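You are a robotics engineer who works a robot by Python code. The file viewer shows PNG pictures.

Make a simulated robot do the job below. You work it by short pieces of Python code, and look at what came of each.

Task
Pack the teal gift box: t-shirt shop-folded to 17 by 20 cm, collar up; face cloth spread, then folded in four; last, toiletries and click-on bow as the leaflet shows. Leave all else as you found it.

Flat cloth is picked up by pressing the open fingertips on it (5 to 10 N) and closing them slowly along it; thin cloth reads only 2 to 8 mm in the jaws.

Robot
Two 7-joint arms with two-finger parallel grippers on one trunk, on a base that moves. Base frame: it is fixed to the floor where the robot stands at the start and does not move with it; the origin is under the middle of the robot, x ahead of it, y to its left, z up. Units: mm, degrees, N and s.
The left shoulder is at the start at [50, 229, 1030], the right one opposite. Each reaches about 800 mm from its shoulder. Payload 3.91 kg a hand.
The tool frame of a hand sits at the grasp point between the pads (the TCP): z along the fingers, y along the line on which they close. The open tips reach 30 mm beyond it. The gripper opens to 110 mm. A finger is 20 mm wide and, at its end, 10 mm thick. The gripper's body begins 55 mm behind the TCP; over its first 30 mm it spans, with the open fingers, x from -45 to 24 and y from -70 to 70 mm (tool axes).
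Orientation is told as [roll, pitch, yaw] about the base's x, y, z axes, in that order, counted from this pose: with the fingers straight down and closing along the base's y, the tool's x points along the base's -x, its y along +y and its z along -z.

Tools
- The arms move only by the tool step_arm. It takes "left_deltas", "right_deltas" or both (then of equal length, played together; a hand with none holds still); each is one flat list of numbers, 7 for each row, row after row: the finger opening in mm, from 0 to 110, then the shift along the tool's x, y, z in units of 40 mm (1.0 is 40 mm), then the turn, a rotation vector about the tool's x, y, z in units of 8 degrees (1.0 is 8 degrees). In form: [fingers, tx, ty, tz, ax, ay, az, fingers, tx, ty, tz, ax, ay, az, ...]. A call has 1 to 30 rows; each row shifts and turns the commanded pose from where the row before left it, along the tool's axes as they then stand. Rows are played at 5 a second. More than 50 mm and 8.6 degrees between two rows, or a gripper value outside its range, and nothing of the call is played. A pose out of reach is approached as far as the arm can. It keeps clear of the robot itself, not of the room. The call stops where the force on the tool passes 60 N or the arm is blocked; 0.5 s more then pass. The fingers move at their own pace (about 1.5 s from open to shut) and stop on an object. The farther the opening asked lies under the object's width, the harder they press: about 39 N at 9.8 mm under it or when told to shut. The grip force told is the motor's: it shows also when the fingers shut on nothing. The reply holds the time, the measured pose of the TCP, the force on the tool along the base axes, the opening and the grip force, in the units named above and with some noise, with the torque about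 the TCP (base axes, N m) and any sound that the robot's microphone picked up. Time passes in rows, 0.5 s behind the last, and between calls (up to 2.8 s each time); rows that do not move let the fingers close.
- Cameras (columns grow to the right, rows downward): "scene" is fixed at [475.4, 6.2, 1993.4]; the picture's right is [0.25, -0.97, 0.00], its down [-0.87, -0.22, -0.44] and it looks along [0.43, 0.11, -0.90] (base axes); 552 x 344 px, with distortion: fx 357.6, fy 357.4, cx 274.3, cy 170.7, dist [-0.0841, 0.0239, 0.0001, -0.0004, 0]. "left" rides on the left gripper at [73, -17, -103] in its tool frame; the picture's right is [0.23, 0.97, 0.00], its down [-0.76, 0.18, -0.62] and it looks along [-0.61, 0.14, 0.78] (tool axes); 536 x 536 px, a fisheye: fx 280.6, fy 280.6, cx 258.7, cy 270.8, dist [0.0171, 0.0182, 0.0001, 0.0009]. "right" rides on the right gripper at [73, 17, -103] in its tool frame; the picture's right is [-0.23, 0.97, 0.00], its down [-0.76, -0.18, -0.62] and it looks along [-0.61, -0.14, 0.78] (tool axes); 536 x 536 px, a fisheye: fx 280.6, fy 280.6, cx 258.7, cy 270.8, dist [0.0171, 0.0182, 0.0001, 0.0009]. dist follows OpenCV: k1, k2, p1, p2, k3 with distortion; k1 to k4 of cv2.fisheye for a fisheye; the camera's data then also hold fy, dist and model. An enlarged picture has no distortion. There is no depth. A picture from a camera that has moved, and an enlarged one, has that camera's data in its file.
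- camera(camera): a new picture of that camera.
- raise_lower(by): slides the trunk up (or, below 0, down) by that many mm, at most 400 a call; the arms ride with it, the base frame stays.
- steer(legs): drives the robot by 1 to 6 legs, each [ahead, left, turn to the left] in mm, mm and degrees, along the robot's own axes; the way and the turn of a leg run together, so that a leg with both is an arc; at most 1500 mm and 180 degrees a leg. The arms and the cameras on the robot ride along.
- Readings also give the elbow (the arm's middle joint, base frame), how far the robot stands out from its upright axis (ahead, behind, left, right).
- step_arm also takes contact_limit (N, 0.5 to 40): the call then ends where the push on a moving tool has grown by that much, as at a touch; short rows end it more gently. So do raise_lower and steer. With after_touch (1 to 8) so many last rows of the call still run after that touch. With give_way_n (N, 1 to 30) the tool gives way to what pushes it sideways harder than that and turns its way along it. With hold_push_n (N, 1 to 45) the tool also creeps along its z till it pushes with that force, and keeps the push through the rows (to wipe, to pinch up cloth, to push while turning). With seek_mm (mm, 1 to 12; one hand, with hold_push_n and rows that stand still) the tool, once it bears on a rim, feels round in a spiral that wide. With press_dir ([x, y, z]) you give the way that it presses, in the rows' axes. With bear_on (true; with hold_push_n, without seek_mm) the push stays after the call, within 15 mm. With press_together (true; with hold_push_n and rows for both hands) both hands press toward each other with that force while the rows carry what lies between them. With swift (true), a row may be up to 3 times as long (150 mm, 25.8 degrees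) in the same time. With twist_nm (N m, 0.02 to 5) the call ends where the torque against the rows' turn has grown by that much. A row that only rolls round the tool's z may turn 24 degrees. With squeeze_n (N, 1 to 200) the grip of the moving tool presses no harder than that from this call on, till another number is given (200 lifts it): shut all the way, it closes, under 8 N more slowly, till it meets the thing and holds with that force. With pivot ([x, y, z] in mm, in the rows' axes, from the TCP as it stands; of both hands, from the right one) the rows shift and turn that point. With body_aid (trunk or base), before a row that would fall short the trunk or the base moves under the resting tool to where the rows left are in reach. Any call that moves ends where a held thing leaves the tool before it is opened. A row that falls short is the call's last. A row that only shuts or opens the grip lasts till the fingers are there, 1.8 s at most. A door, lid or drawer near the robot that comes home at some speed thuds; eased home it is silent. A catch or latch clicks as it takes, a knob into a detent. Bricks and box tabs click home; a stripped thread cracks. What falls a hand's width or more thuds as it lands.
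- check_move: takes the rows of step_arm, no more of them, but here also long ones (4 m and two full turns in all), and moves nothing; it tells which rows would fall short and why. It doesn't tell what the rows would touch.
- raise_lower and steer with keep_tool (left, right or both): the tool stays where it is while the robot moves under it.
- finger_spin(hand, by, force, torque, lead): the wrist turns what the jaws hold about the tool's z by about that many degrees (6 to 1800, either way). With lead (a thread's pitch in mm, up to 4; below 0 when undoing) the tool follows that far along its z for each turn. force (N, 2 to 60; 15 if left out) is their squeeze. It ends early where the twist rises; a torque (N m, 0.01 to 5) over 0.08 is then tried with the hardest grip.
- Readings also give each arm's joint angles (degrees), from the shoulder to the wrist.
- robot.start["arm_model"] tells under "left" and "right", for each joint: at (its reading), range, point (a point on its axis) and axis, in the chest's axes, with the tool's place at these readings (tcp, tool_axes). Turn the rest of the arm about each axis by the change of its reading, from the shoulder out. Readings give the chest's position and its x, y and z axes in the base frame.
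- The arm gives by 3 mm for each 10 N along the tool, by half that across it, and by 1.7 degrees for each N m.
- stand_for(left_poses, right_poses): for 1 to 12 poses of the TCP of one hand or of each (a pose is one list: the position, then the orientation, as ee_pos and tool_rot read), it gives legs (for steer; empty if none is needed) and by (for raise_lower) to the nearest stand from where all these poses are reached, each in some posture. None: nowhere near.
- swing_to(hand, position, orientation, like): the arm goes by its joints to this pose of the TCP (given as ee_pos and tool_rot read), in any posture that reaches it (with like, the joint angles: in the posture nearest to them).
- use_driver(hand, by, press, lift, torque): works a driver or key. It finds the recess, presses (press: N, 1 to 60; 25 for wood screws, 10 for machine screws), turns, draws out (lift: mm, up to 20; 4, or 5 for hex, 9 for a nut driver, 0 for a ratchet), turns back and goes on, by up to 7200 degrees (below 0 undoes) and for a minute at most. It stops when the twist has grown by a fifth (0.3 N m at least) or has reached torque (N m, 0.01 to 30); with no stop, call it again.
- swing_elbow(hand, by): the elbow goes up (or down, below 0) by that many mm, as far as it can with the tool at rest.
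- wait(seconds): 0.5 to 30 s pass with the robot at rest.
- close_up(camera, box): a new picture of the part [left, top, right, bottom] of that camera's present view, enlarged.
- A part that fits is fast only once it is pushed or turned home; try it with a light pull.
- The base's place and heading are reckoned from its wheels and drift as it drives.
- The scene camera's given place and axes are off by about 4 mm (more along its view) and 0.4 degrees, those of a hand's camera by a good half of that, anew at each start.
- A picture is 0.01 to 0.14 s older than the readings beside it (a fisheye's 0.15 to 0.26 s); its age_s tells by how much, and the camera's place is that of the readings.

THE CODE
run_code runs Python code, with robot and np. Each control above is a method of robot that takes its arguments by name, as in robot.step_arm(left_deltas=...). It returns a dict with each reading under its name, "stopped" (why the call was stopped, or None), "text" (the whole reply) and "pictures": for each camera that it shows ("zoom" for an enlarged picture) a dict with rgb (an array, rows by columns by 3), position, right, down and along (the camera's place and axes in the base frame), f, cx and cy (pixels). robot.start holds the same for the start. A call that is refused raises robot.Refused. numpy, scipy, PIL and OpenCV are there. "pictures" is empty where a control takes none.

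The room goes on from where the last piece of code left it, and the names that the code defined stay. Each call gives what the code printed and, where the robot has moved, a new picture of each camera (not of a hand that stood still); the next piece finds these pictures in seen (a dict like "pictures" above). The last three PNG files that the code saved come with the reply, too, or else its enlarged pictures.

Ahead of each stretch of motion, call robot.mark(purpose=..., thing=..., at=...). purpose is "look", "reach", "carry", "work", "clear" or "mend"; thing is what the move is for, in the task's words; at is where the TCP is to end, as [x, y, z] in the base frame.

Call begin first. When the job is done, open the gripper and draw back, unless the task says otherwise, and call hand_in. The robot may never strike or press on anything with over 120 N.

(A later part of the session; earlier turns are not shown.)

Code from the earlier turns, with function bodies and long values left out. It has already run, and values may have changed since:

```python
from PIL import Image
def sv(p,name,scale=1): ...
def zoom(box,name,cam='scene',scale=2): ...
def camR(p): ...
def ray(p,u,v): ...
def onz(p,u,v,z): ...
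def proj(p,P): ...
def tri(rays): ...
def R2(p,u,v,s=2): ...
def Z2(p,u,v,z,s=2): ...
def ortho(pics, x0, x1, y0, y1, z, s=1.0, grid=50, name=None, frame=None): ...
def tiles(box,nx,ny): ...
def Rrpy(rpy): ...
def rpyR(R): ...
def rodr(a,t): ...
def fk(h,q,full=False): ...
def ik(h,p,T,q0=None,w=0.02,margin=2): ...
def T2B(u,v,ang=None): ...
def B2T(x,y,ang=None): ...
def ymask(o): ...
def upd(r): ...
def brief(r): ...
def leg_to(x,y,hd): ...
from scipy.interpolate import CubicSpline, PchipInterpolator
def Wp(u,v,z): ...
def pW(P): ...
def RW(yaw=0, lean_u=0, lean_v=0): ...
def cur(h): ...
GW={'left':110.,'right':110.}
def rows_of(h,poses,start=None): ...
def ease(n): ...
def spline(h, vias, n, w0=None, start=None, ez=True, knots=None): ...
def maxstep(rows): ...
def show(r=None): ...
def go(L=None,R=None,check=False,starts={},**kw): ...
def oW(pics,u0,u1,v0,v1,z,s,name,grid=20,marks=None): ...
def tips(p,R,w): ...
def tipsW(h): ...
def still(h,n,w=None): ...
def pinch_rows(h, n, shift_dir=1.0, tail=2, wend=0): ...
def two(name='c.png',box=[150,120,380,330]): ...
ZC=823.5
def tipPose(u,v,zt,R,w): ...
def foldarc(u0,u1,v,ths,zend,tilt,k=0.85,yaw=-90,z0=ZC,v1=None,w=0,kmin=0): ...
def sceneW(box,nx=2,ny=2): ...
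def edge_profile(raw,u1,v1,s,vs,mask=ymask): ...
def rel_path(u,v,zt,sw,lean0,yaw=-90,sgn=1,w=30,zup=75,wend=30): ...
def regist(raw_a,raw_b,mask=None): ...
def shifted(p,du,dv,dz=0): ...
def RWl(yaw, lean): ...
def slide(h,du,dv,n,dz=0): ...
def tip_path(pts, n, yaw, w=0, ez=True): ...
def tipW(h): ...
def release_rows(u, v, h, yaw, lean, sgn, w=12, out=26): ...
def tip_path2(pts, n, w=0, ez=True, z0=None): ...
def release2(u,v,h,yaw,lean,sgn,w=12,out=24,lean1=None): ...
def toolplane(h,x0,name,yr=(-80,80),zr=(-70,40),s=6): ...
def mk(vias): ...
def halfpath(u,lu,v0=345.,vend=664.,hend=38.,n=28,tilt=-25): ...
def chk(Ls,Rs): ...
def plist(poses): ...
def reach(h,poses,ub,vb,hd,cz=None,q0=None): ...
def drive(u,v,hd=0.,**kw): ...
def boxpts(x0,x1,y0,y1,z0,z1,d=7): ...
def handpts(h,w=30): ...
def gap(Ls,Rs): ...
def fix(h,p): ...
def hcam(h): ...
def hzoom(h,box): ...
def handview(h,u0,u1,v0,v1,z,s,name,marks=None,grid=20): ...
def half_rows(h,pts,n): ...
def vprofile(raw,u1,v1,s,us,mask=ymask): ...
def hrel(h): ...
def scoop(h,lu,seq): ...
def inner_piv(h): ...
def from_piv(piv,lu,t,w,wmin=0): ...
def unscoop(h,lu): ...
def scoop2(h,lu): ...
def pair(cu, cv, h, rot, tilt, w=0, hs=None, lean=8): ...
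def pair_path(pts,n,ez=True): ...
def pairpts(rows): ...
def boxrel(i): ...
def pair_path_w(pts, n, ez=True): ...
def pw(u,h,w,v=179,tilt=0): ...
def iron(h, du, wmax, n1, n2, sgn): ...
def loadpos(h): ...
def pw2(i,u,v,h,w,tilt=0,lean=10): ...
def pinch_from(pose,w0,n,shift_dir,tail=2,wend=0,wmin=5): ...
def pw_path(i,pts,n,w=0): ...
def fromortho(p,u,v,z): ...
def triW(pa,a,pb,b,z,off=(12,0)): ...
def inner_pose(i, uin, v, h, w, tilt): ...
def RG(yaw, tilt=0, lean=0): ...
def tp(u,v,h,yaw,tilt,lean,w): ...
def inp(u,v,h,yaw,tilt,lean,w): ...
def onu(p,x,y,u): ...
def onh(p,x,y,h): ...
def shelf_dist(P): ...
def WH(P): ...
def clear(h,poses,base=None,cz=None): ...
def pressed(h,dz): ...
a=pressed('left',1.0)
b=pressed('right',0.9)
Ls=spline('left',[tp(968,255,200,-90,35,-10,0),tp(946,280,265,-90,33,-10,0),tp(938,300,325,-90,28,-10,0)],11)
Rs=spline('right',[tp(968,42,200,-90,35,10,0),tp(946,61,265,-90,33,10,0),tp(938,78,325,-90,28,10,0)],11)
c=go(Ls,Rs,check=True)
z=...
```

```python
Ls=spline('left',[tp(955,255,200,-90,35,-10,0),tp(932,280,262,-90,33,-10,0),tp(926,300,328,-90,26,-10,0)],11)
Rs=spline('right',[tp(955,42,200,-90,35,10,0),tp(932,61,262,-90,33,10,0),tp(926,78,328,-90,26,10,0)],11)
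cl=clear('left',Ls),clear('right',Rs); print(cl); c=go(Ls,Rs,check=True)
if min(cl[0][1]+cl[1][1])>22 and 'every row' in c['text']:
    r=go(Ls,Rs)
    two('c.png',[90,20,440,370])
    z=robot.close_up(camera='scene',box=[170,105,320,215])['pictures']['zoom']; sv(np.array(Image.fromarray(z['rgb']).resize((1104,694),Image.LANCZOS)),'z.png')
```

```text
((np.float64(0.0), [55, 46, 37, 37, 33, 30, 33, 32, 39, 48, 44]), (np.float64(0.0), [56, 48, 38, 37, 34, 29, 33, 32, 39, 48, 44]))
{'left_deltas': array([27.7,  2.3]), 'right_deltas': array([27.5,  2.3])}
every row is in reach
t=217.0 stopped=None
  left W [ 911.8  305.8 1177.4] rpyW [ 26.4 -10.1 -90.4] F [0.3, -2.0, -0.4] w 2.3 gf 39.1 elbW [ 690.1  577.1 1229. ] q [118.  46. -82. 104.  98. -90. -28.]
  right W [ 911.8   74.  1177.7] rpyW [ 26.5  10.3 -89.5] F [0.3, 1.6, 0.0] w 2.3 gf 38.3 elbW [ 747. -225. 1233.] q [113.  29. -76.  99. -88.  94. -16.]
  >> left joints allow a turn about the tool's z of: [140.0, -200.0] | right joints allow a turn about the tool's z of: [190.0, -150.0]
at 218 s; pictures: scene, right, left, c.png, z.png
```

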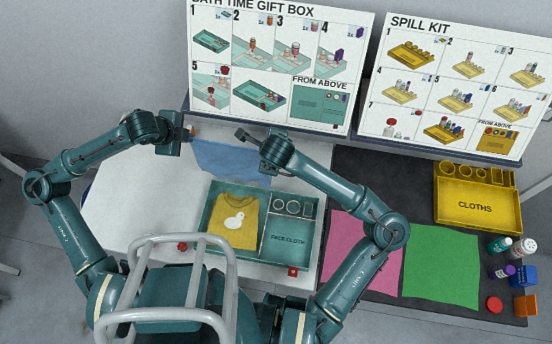

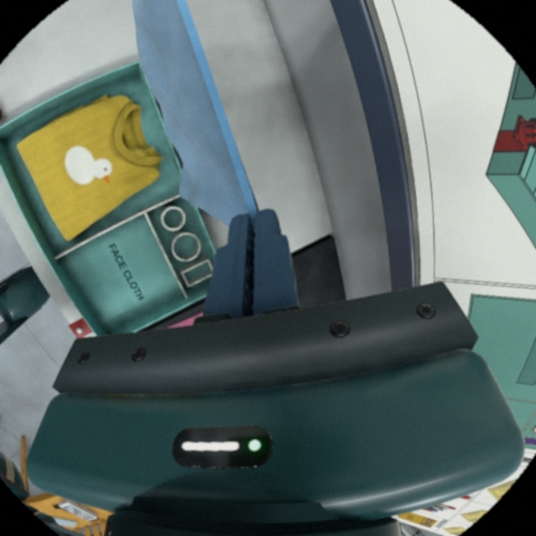

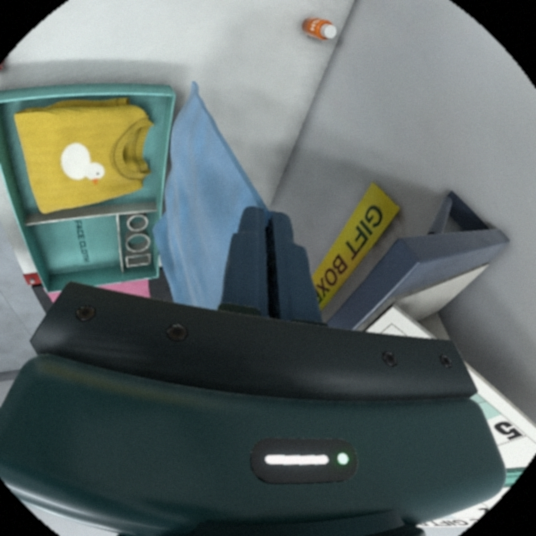

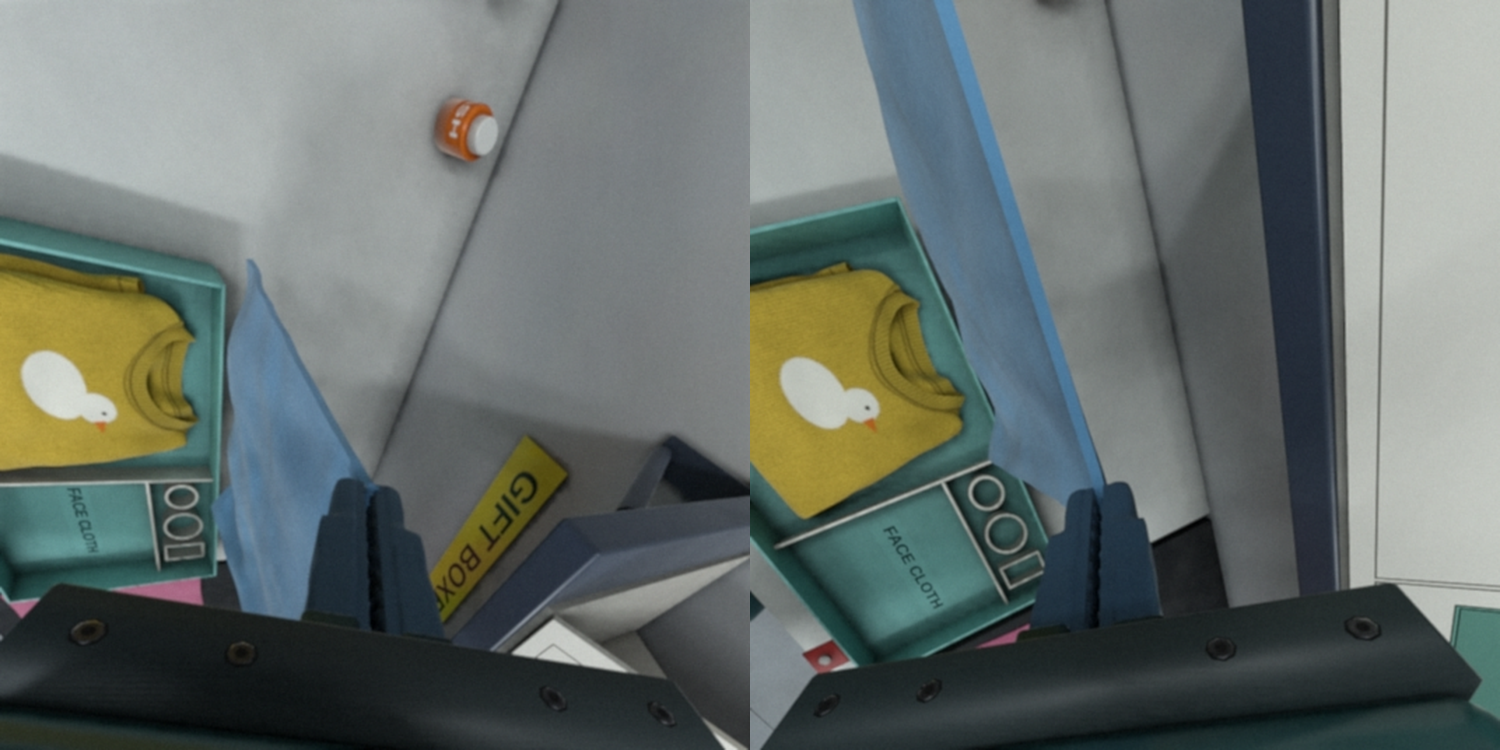

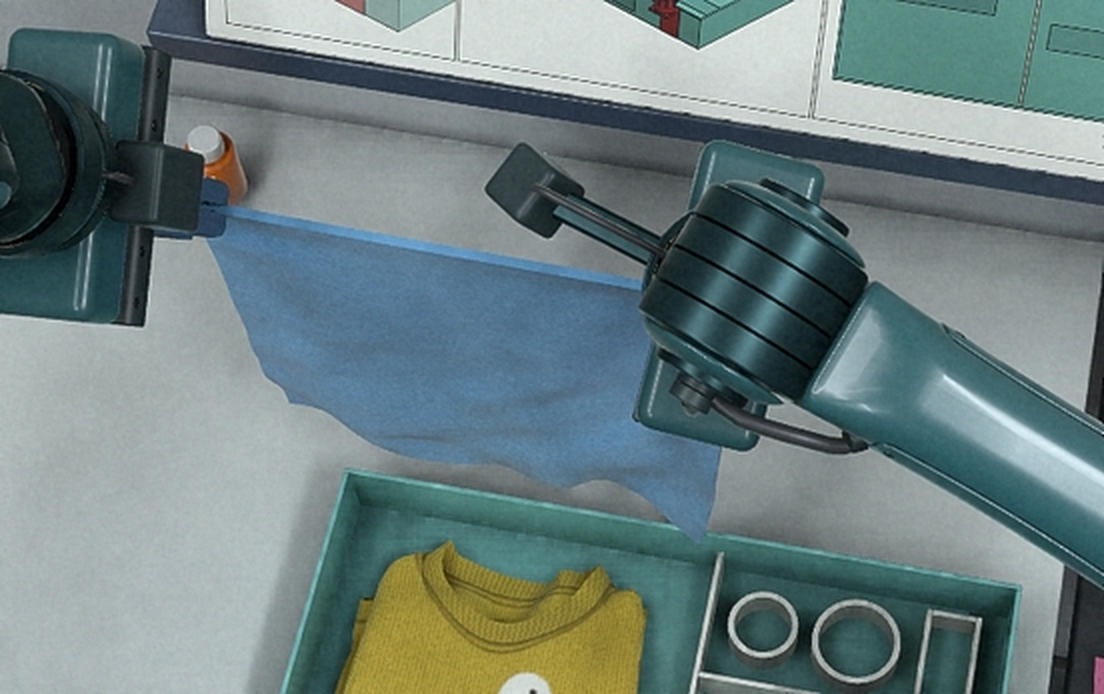

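```python
robot.mark(purpose='carry',thing='face cloth, to spread it on the free table',at=[float(x) for x in Wp(870,540,ZC+354)])
r=drive(398,488,0.2)
print(tipW('left'),tipW('right'))
two('c.png',[90,20,440,370])
z=robot.close_up(camera='scene',box=[70,90,250,215])['pictures']['zoom']; sv(np.array(Image.fromarray(z['rgb']).resize((1104,694),Image.LANCZOS)),'z.png')
```

```text
t=222.1 stopped=None
  left W [ 871.8  648.3 1177.3] rpyW [ 26.5 -10.1 -90.2] F [0.1, -1.8, -0.5] w 2.3 gf 39.7 elbW [ 649.8  919.4 1228.9] q [117.  46. -82. 104.  97. -90. -28.]
  right W [ 872.8  416.9 1177.5] rpyW [ 26.6  10.4 -89.3] F [0.2, 1.6, -0.3] w 2.3 gf 38.9 elbW [ 709.   118.2 1233. ] q [113.  29. -76.  99. -88.  94. -16.]
  base W [397.7 476.1] hd 0.6
[885.2 643.6 327.4] [886.2 421.9 327.6]
at 222 s; pictures: scene, right, left, c.png, z.png
```

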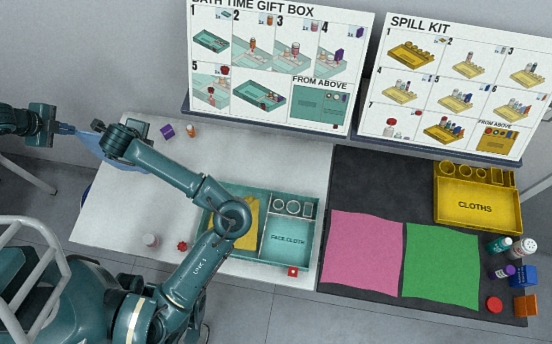

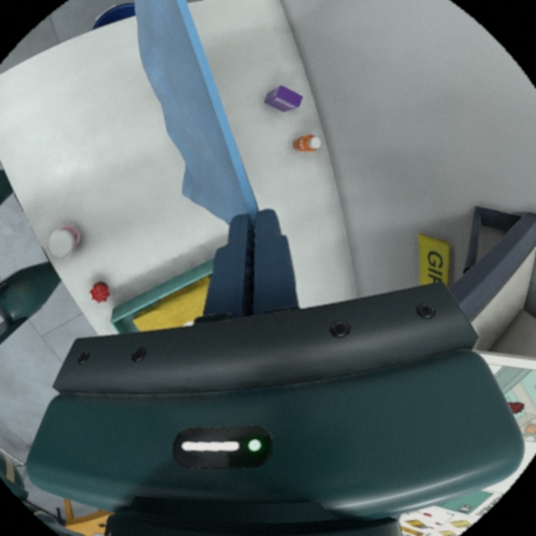

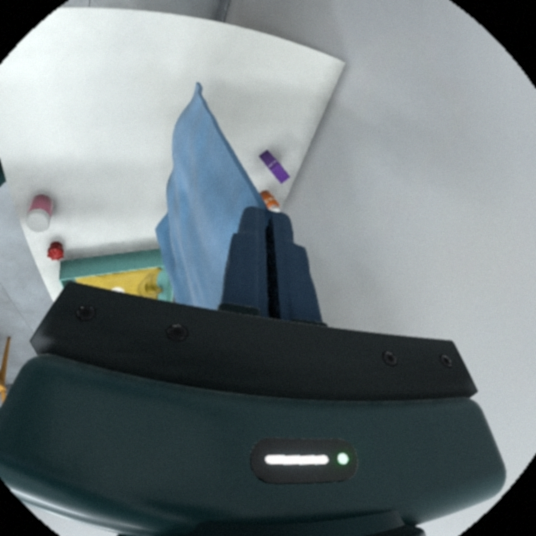

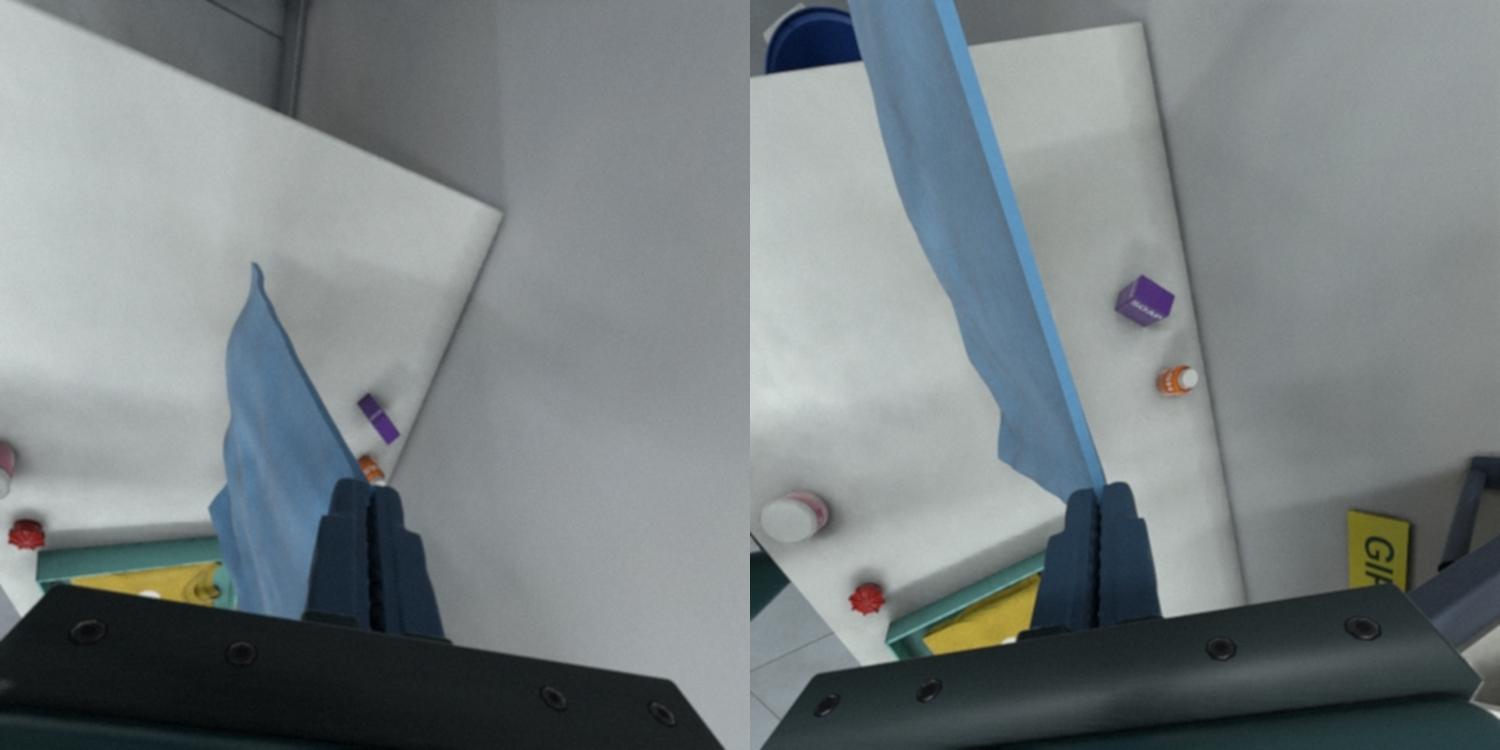

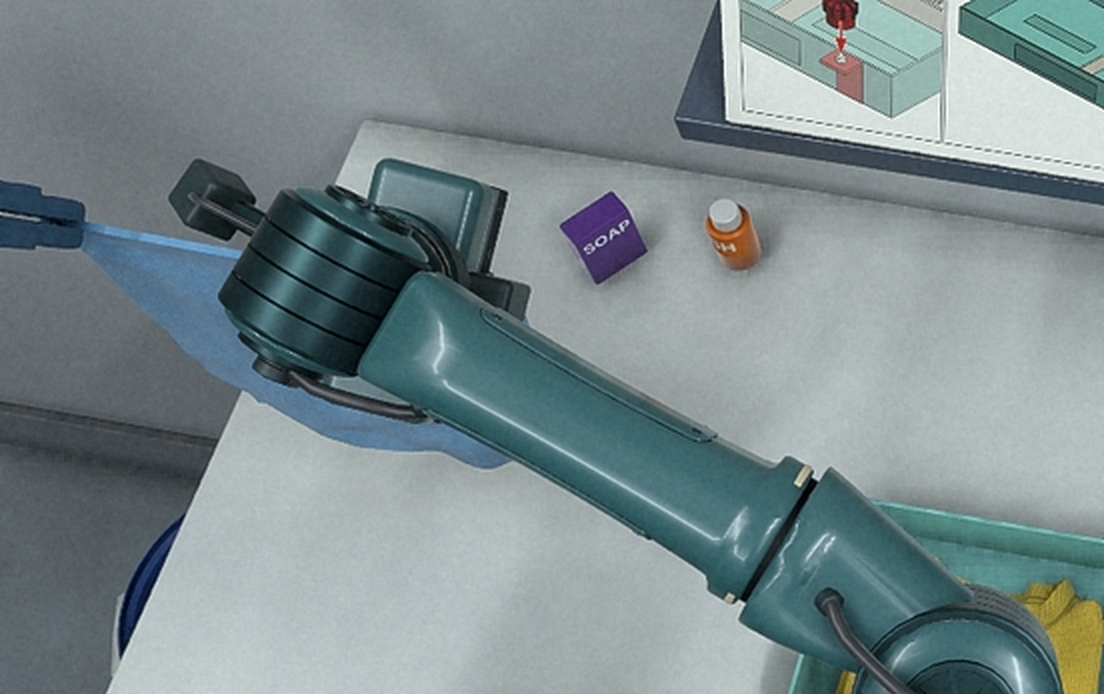

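```python
pl=hcam('left'); pr=hcam('right')
def t2(a,b):
    P,e=tri([ray(pl,*a),ray(pr,*b)]); return WH(P[None])[0].round(1),np.round(e,1)
print('jar lid',t2((37,220),(62,241)),'bow',t2((55,250),(100,292)),'corner D',t2((156,229),(183,194)))
print('bottle foot',onh(pr,300,143,0),'table corner',onh(pl,346,63,-2.5),'box corner',onh(pr,113,322,45.5),onh(pl,60,280,45.5))
for uu in (880,890): print('corner C',onu(pl,197,83,uu))
def lay(vc,hs,pts,n):
    pts=np.array(pts,float); k=np.r_[0,np.cumsum(np.linalg.norm(np.diff(pts[:,:2],axis=0),axis=1))]; k/=k[-1]
    q=PchipInterpolator(k,pts)(np.clip(ease(n),0,1))
    return [tp(a[0],vc+hs,a[1],-90,a[2],-10,0) for a in q],[tp(a[0],vc-hs,a[1],-90,a[2],10,0) for a in q]
L1=spline('left',[tp(960,622,305,-90,27,-10,0),tp(1005,604,262,-90,28,-10,0)],7); R1=spline('right',[tp(960,402,305,-90,27,10,0),tp(1005,385,262,-90,28,10,0)],7)
L2,R2_=lay(494.5,109.5,[[1005,262,28],[985,232,28],[940,185,30],[885,125,32],[830,66,34],[790,26,35],[772,12,35]],18)
print(clear('left',L1+L2),clear('right',R1+R2_)); go(L1+L2,R1+R2_,check=True);
```

```text
jar lid (array([684.7, 432.9,  43.1]), array([4.8, 4.8])) bow (array([687. , 323. ,   4.6]), array([2.8, 2.8])) corner D (array([878.3, 422.8,  83.9]), array([1.9, 1.9]))
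bottle foot [1122.1  427.     0. ] table corner [1175.7  734.    -2.5] box corner [694.7 280.9  45.5] [686.5 278.8  45.5]
corner C [880.  676.2 168.7]
corner C [890.  667.9 133. ]
(np.float64(4.2), [295, 283, 270, 259, 249, 242, 238, 239, 240, 242, 245, 250, 258, 267, 279, 293, 306, 320, 334, 348, 362, 375, 386, 395, 401]) (np.float64(0.0), [83, 66, 47, 30, 12, 2, 2, 3, 2, 0, 4, 24, 48, 72, 97, 122, 148, 174, 199, 222, 243, 259, 263, 266, 268])
{'left_deltas': array([25.9,  0.9]), 'right_deltas': array([25.6,  0.9])}
every row is in reach
at 222 s; pictures: scene
```

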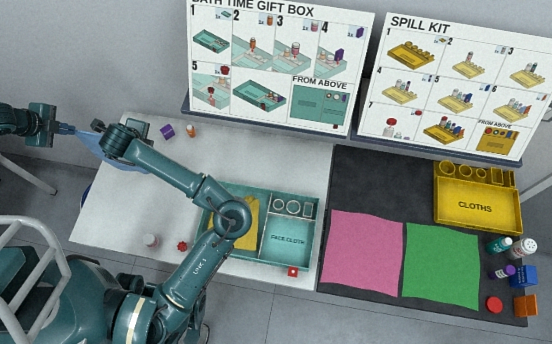

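```python
def lay2(pts,n,hs):
    # rows: u,h,tilt,vc,leanR
    pts=np.array(pts,float); k=np.r_[0,np.cumsum(np.linalg.norm(np.diff(pts[:,:2],axis=0),axis=1))]; k/=k[-1]
    q=PchipInterpolator(k,pts)(np.clip(ease(n),0,1))
    return [tp(a[0],a[3]+hs,a[1],-90,a[2],-10,0) for a in q],[tp(a[0],a[3]-hs,a[1],-90,a[2],a[4],0) for a in q]
L1=spline('left',[tp(955,634,308,-90,33,-10,0),tp(1008,624.5,262,-90,38,-10,0)],7); R1=spline('right',[tp(955,414,308,-90,33,6,0),tp(1008,405.5,262,-90,38,4,0)],7)
L2,R2_=lay2([[1008,262,38,515,4],[990,232,38,513,4],[945,185,37,508,5],[888,125,36,502,7],[832,66,35,497,9],[792,27,34,494.5,10],[776,14,33,494,10]],18,109.5)
cl=clear('left',L1+L2),clear('right',R1+R2_); print(cl); c=go(L1+L2,R1+R2_,check=True)
def obst(h,poses,items=(('jar',686,433,21,52),('bow',689,322,19,28))):
    out={}
    for nm,u,v,rad,top in items:
        d=[]
        for p,R,w in poses:
            P=WH(p+handpts(h,w)@R.T); dr=np.maximum(np.hypot(P[:,0]-u,P[:,1]-v)-rad,0); dz=np.maximum(P[:,2]-top,0); d.append(np.hypot(dr,dz).min())
        out[nm]=round(min(d),1)
    return out
print(obst('right',R2_))
if min(cl[1][1])>22 and 'every row' in c['text']:
    robot.mark(purpose='work',thing='face cloth, spread on the table',at=[float(x) for x in Wp(760,494,ZC+39)])
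    r=go(L1+L2,R1+R2_)
    two('c.png',[110,40,460,390])
    T=tiles([85,115,205,245],2,2); oW(T,660,1120,290,720,ZC,2.4,'s.png');
```

```text
((np.float64(0.0), [297, 288, 279, 271, 265, 260, 258, 259, 260, 261, 263, 267, 272, 280, 290, 302, 313, 324, 336, 348, 360, 372, 382, 389, 395]), (np.float64(0.0), [86, 74, 61, 46, 32, 24, 23, 27, 36, 35, 37, 47, 64, 84, 106, 129, 153, 176, 199, 220, 239, 252, 256, 258, 260]))
{'left_deltas': array([25.1,  2.3]), 'right_deltas': array([25. ,  2.8])}
every row is in reach
{'jar': np.float64(11.0), 'bow': np.float64(23.6)}
t=227.8 stopped=None
  left W [759.3 608.1 861.9] rpyW [ 33.3 -10.2 -90. ] F [-0.5, -0.7, 0.5] w 2.3 gf 39.1 elbW [ 661.5  931.1 1078. ] q [  80.   49. -107.  141.   31.  -76.   15.]
  right W [759.5 379.9 861.9] rpyW [ 32.7  10.  -90. ] F [0.3, -0.1, -0.4] w 2.3 gf 38.6 elbW [ 688.    56.3 1067. ] q [  78.   43. -104.  139. -147.   80.   18.]
  >> left joints allow a turn about the tool's z of: [220.0, -240.0] | right joints allow a turn about the tool's z of: [190.0, -230.0]
at 228 s; pictures: scene, right, left, c.png, s.png
```

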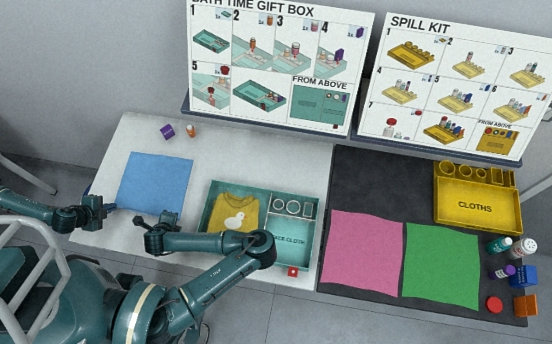

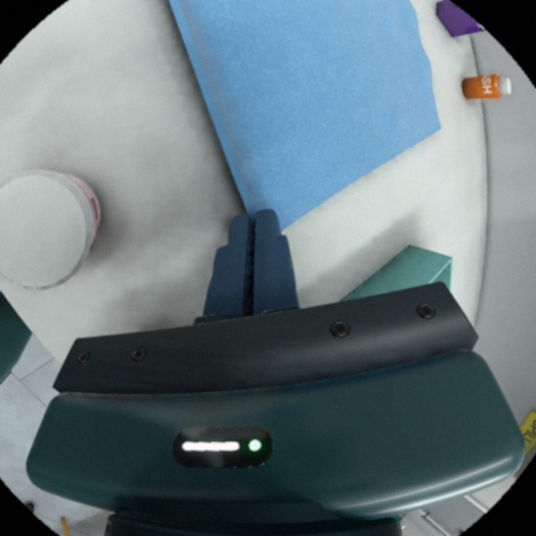

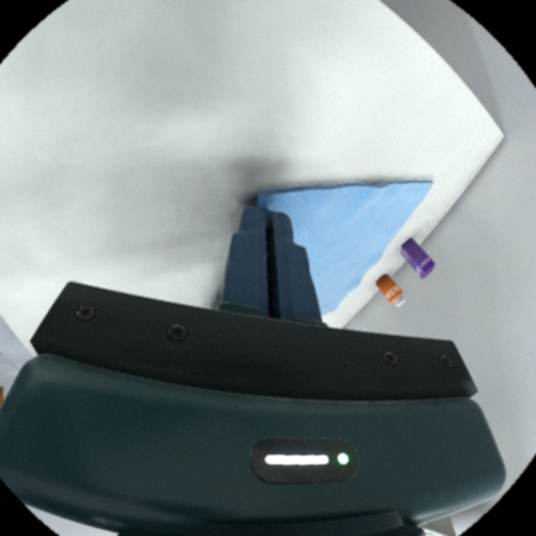

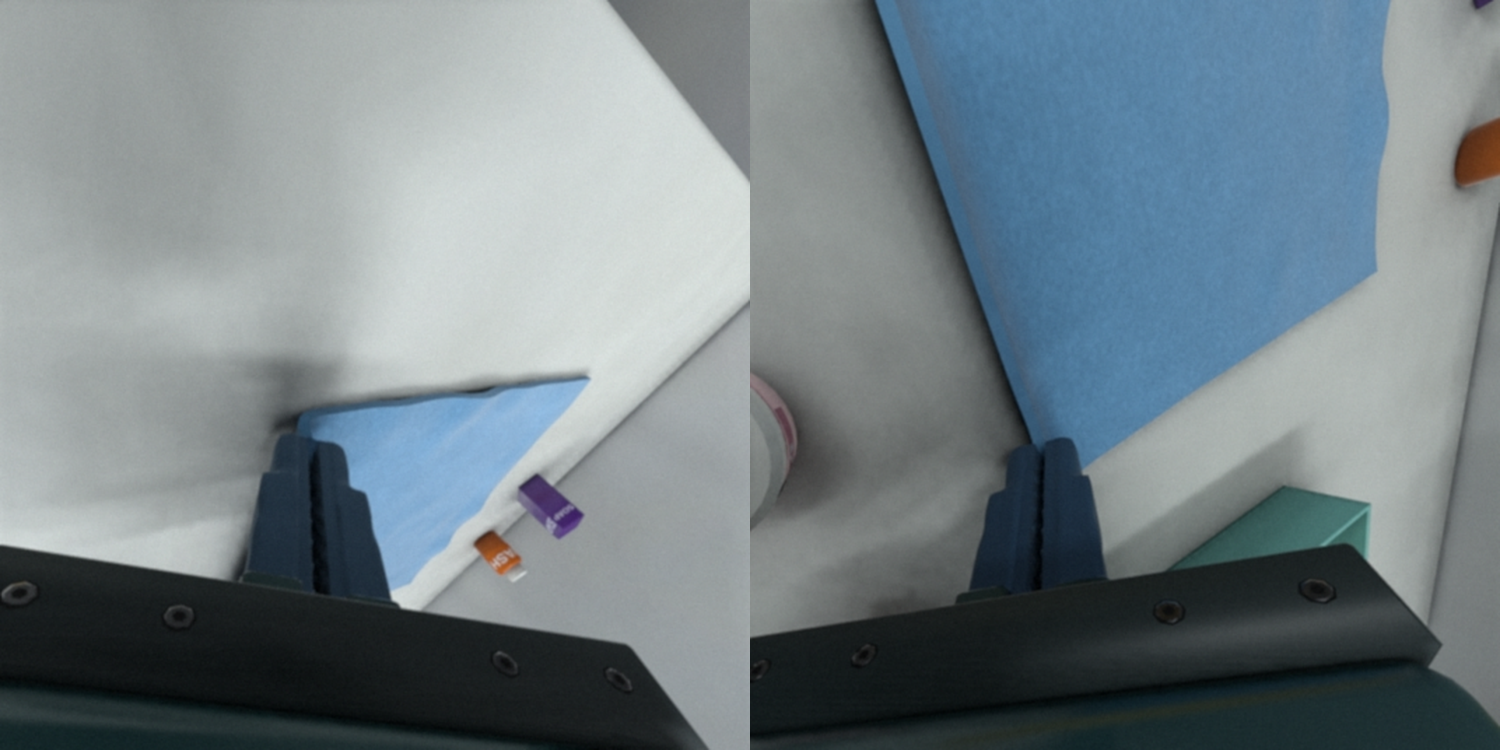

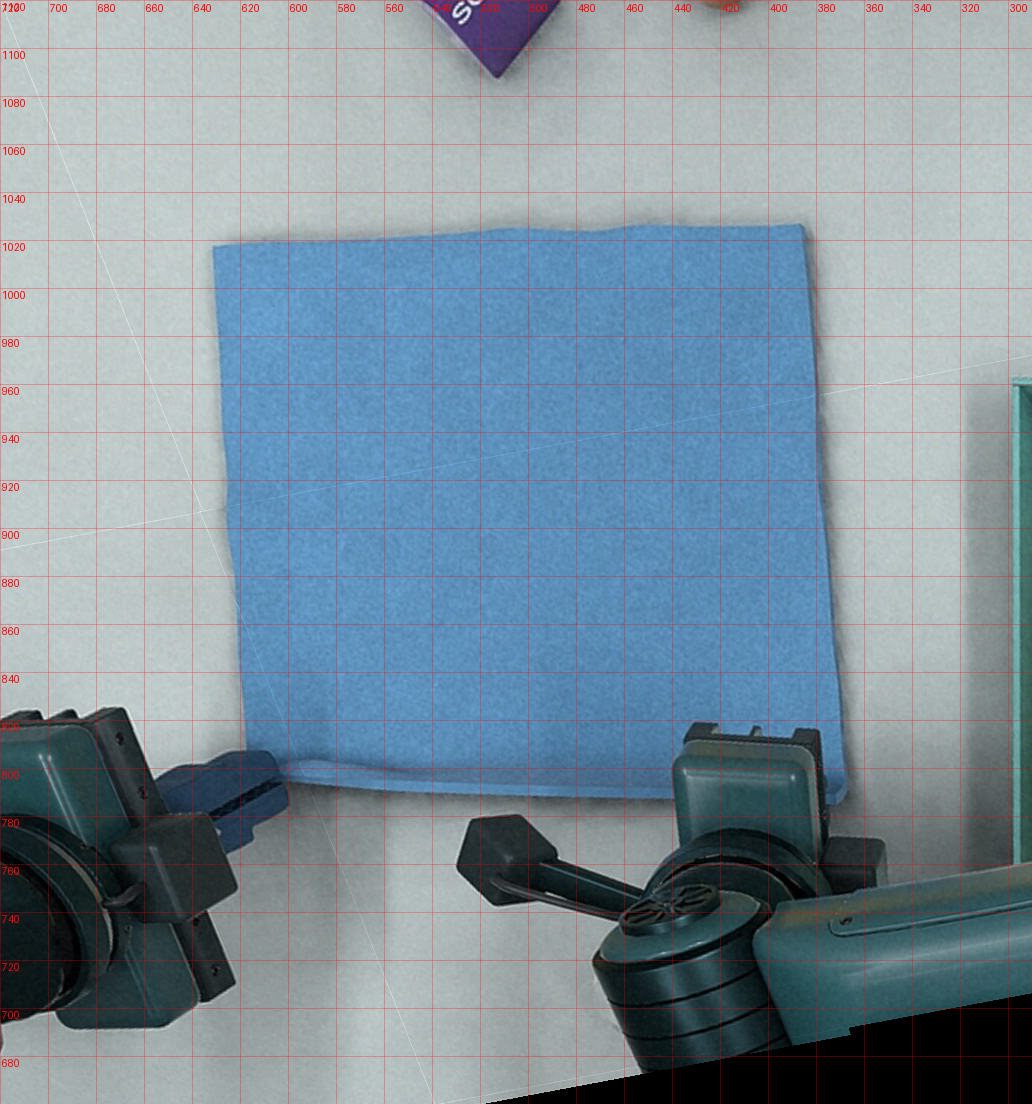

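```python
def outp(u,v,h,yaw,tilt,lean,w):
    p,R,_=tp(u,v,h,yaw,tilt,lean,w); return (p-R[:,1]*w/2,R,w)
robot.mark(purpose='clear',thing='face cloth, spread',at=[float(x) for x in Wp(755,494,ZC+65)])
rows=[(776,11.5,31,0),(775,11.5,27,8),(773,12,21,15),(770,13,16,21),(768,17,12,24),(769,27,9,26),(772,38,7,27)]
Ls=[outp(a[0]+1,603,a[1],-90,a[2],-10,a[3]) for a in rows]; Rs=[outp(a[0],385,a[1],-90,a[2],10,a[3]) for a in rows]
print(obst('right',Rs),[round(WH(p+handpts('left',w)@R.T)[:,2].min(),1) for p,R,w in Ls]); c=go(Ls,Rs,check=True)
r=go(Ls,Rs)
two('c.png',[110,40,460,390])
T=tiles([85,115,205,245],2,2); oW(T,660,1120,290,720,ZC,2.4,'s.png');
```

```text
{'jar': np.float64(11.9), 'bow': np.float64(23.8)} [np.float64(2.7), np.float64(-0.1), np.float64(0.0), np.float64(1.8), np.float64(7.5), np.float64(19.1), np.float64(31.3)]
{'left_deltas': array([12.,  6.]), 'right_deltas': array([12.,  6.])}
every row is in reach
t=229.6 stopped=None
  left W [756.8 608.3 889.6] rpyW [  6.6  -9.6 -90.2] F [-0.1, -0.5, -0.6] w 27.1 gf 0.1 elbW [ 667.5  929.4 1119. ] q [  90.   48. -100.  129.   79.  -72.   -8.]
  right W [754.3 379.8 889.8] rpyW [  7.2  10.  -90.1] F [0.2, -0.2, 0.1] w 27.1 gf 0.2 elbW [ 688.7   51.4 1103.9] q [  86.   44.  -96.  129. -104.   75.   -2.]
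  >> left joints allow a turn about the tool's z of: [160.0, -180.0] | right joints allow a turn about the tool's z of: [180.0, -170.0]
at 230 s; pictures: scene, right, left, c.png, s.png
```

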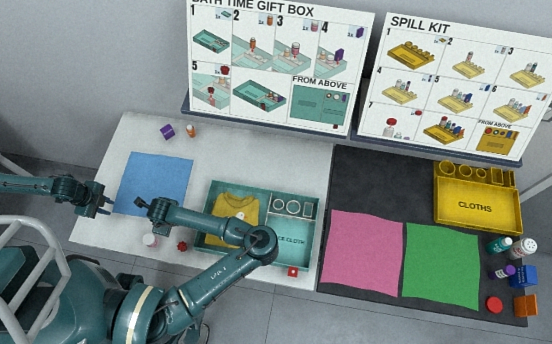

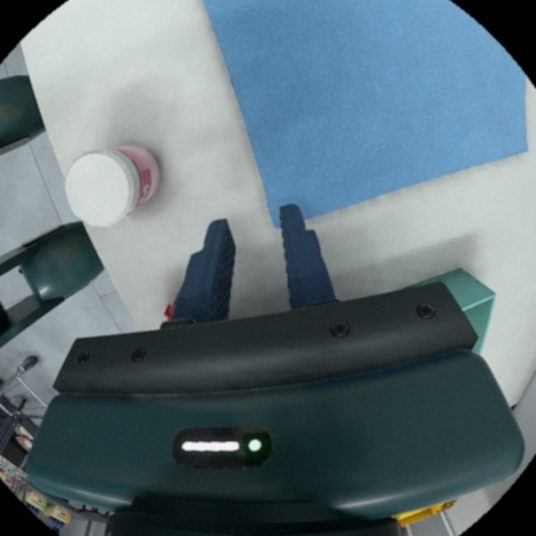

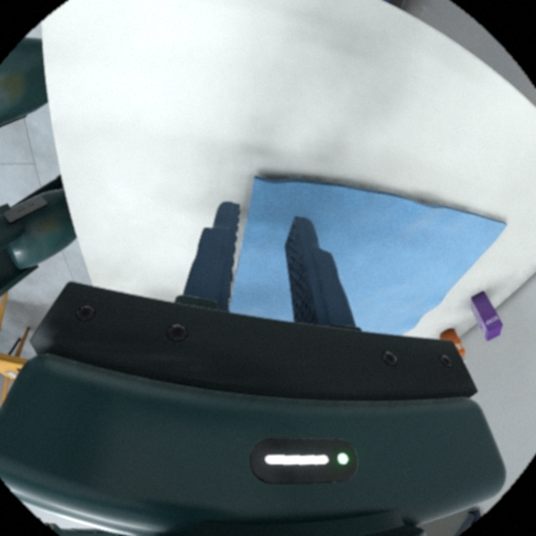

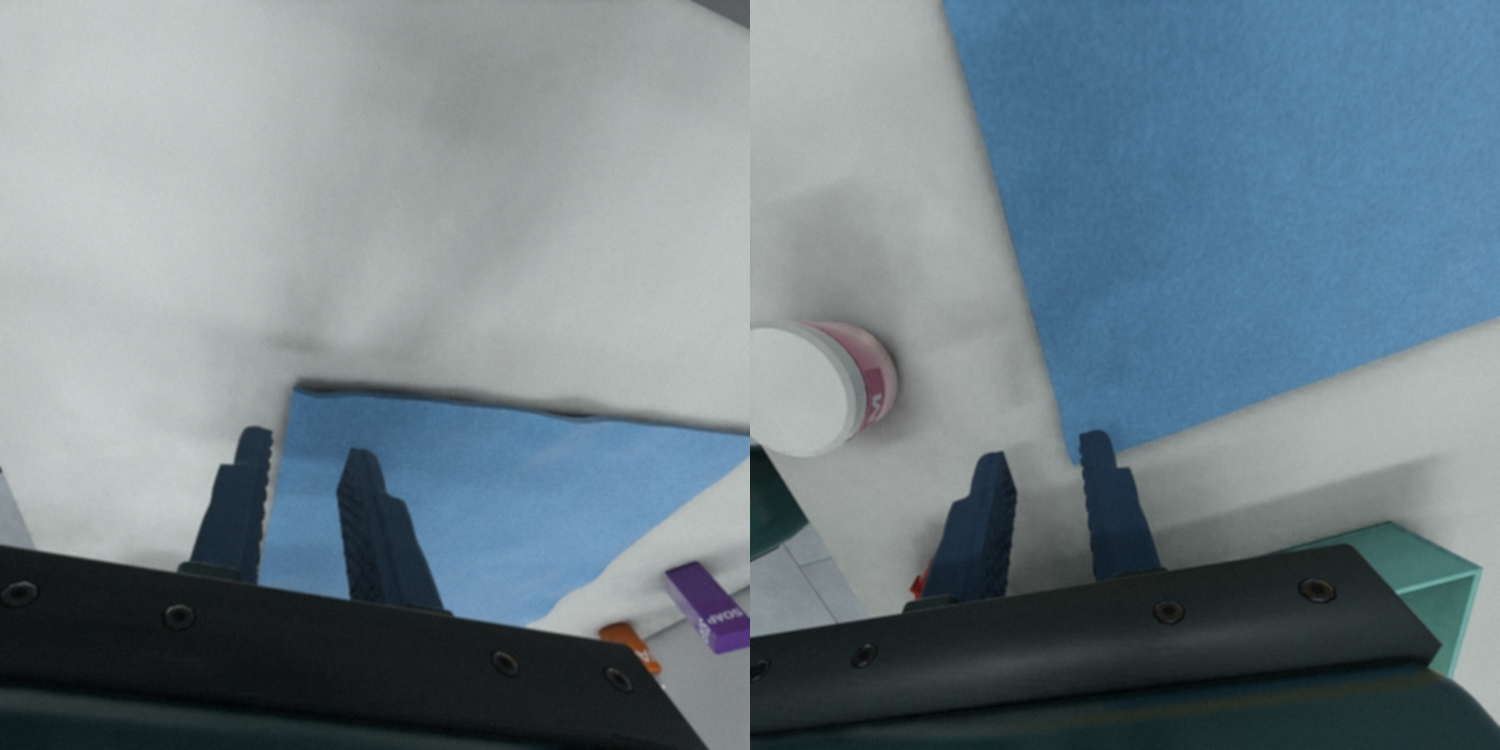

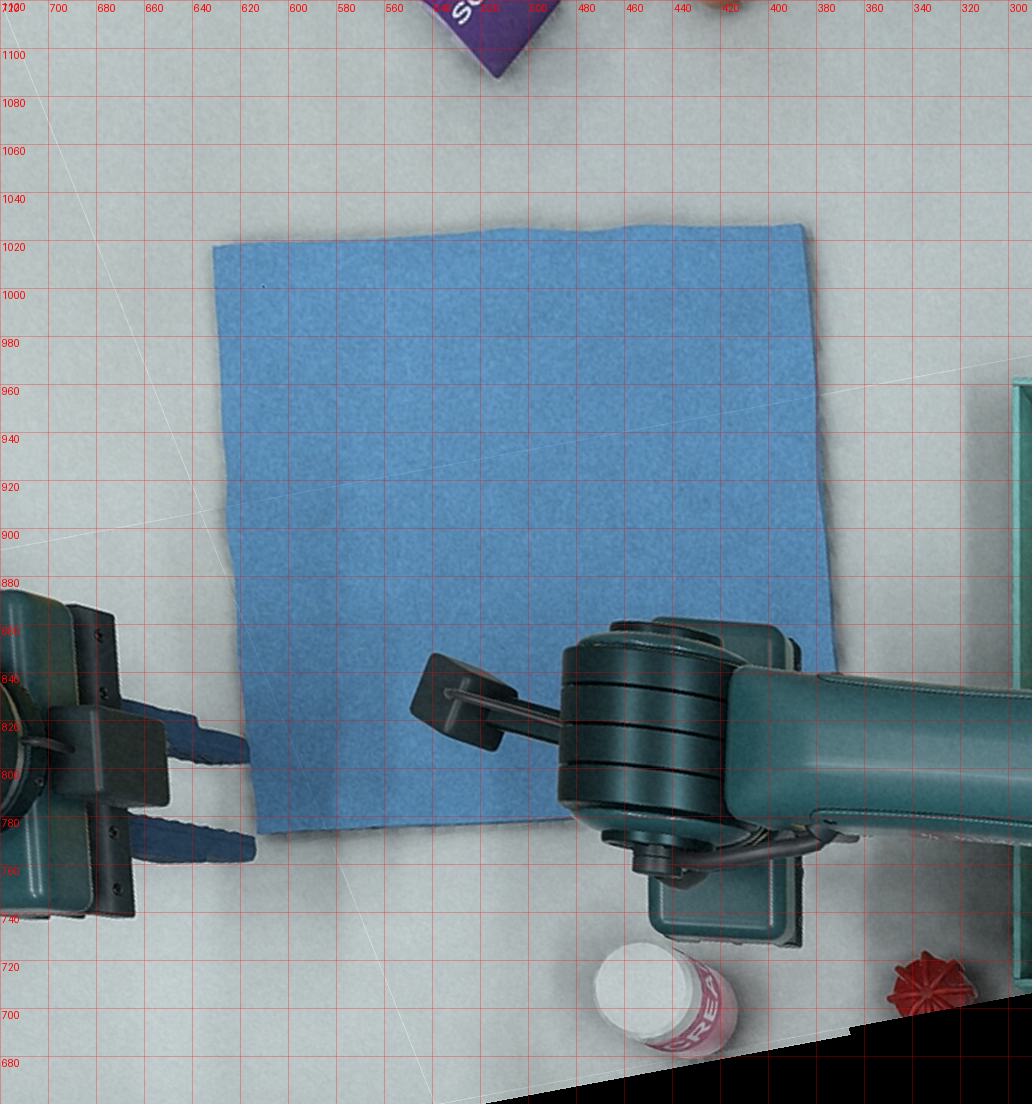

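```python
a,pl=handview('left',730,830,560,660,ZC+1.5,6,'l.png',grid=10)
b,pr=handview('right',730,830,330,430,ZC+1.5,6,'r.png',grid=10)
sv(np.hstack([np.array(Image.open('l.png').convert('RGB')),np.array(Image.open('r.png').convert('RGB'))]),'near.png')
robot.mark(purpose='reach',thing='far corners of the face cloth',at=[float(x) for x in Wp(1012,508,ZC+50)])
Ls=spline('left',[inp(860,610,48,-89,2,-9,30),inp(988,616,24,-88,-4,-8,31)],11); Rs=spline('right',[inp(860,392,48,-89,2,9,30),inp(995,402,24,-88,-4,8,31)],11)
print(clear('left',Ls),clear('right',Rs)); c=go(Ls,Rs,check=True)
if 'every row' in c['text']:
    r=go(Ls,Rs)
    a,pl=handview('left',960,1060,570,670,ZC+1.5,6,'l.png',grid=10)
    b,pr=handview('right',960,1060,350,450,ZC+1.5,6,'r.png',grid=10)
    sv(np.hstack([np.array(Image.open('l.png').convert('RGB')),np.array(Image.open('r.png').convert('RGB'))]),'far.png')
    Image.open('near.png').save('near.png'); two('c.png',[150,110,390,350])
```

```text
(np.float64(0.0), [347, 335, 321, 307, 295, 286, 281, 280, 281, 283, 285]) (np.float64(0.0), [206, 185, 158, 129, 100, 75, 60, 55, 56, 59, 62])
{'left_deltas': array([29.9,  1.3]), 'right_deltas': array([31.1,  1.4])}
every row is in reach
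t=232.4 stopped=None
  left W [1004.9  621.3  876.4] rpyW [ -4.1  -8.1 -87.9] F [0.3, 0.0, -0.2] w 30.4 gf 0.1 elbW [ 749.4  779.9 1098.1] q [ 86.  16. -94.  47. 100. -83. -59.]
  right W [1013.1  399.2  875.8] rpyW [ -3.9   7.9 -87.9] F [-0.2, -0.5, 0.1] w 31.0 gf 0.1 elbW [ 760.5  236.9 1092.1] q [ 85.   7. -91.  37. -83.  84. -62.]
  >> left joints allow a turn about the tool's z of: [110.0, -230.0] | right joints allow a turn about the tool's z of: [230.0, -110.0]
at 232 s; pictures: scene, right, left, far.png, near.png, c.png
```

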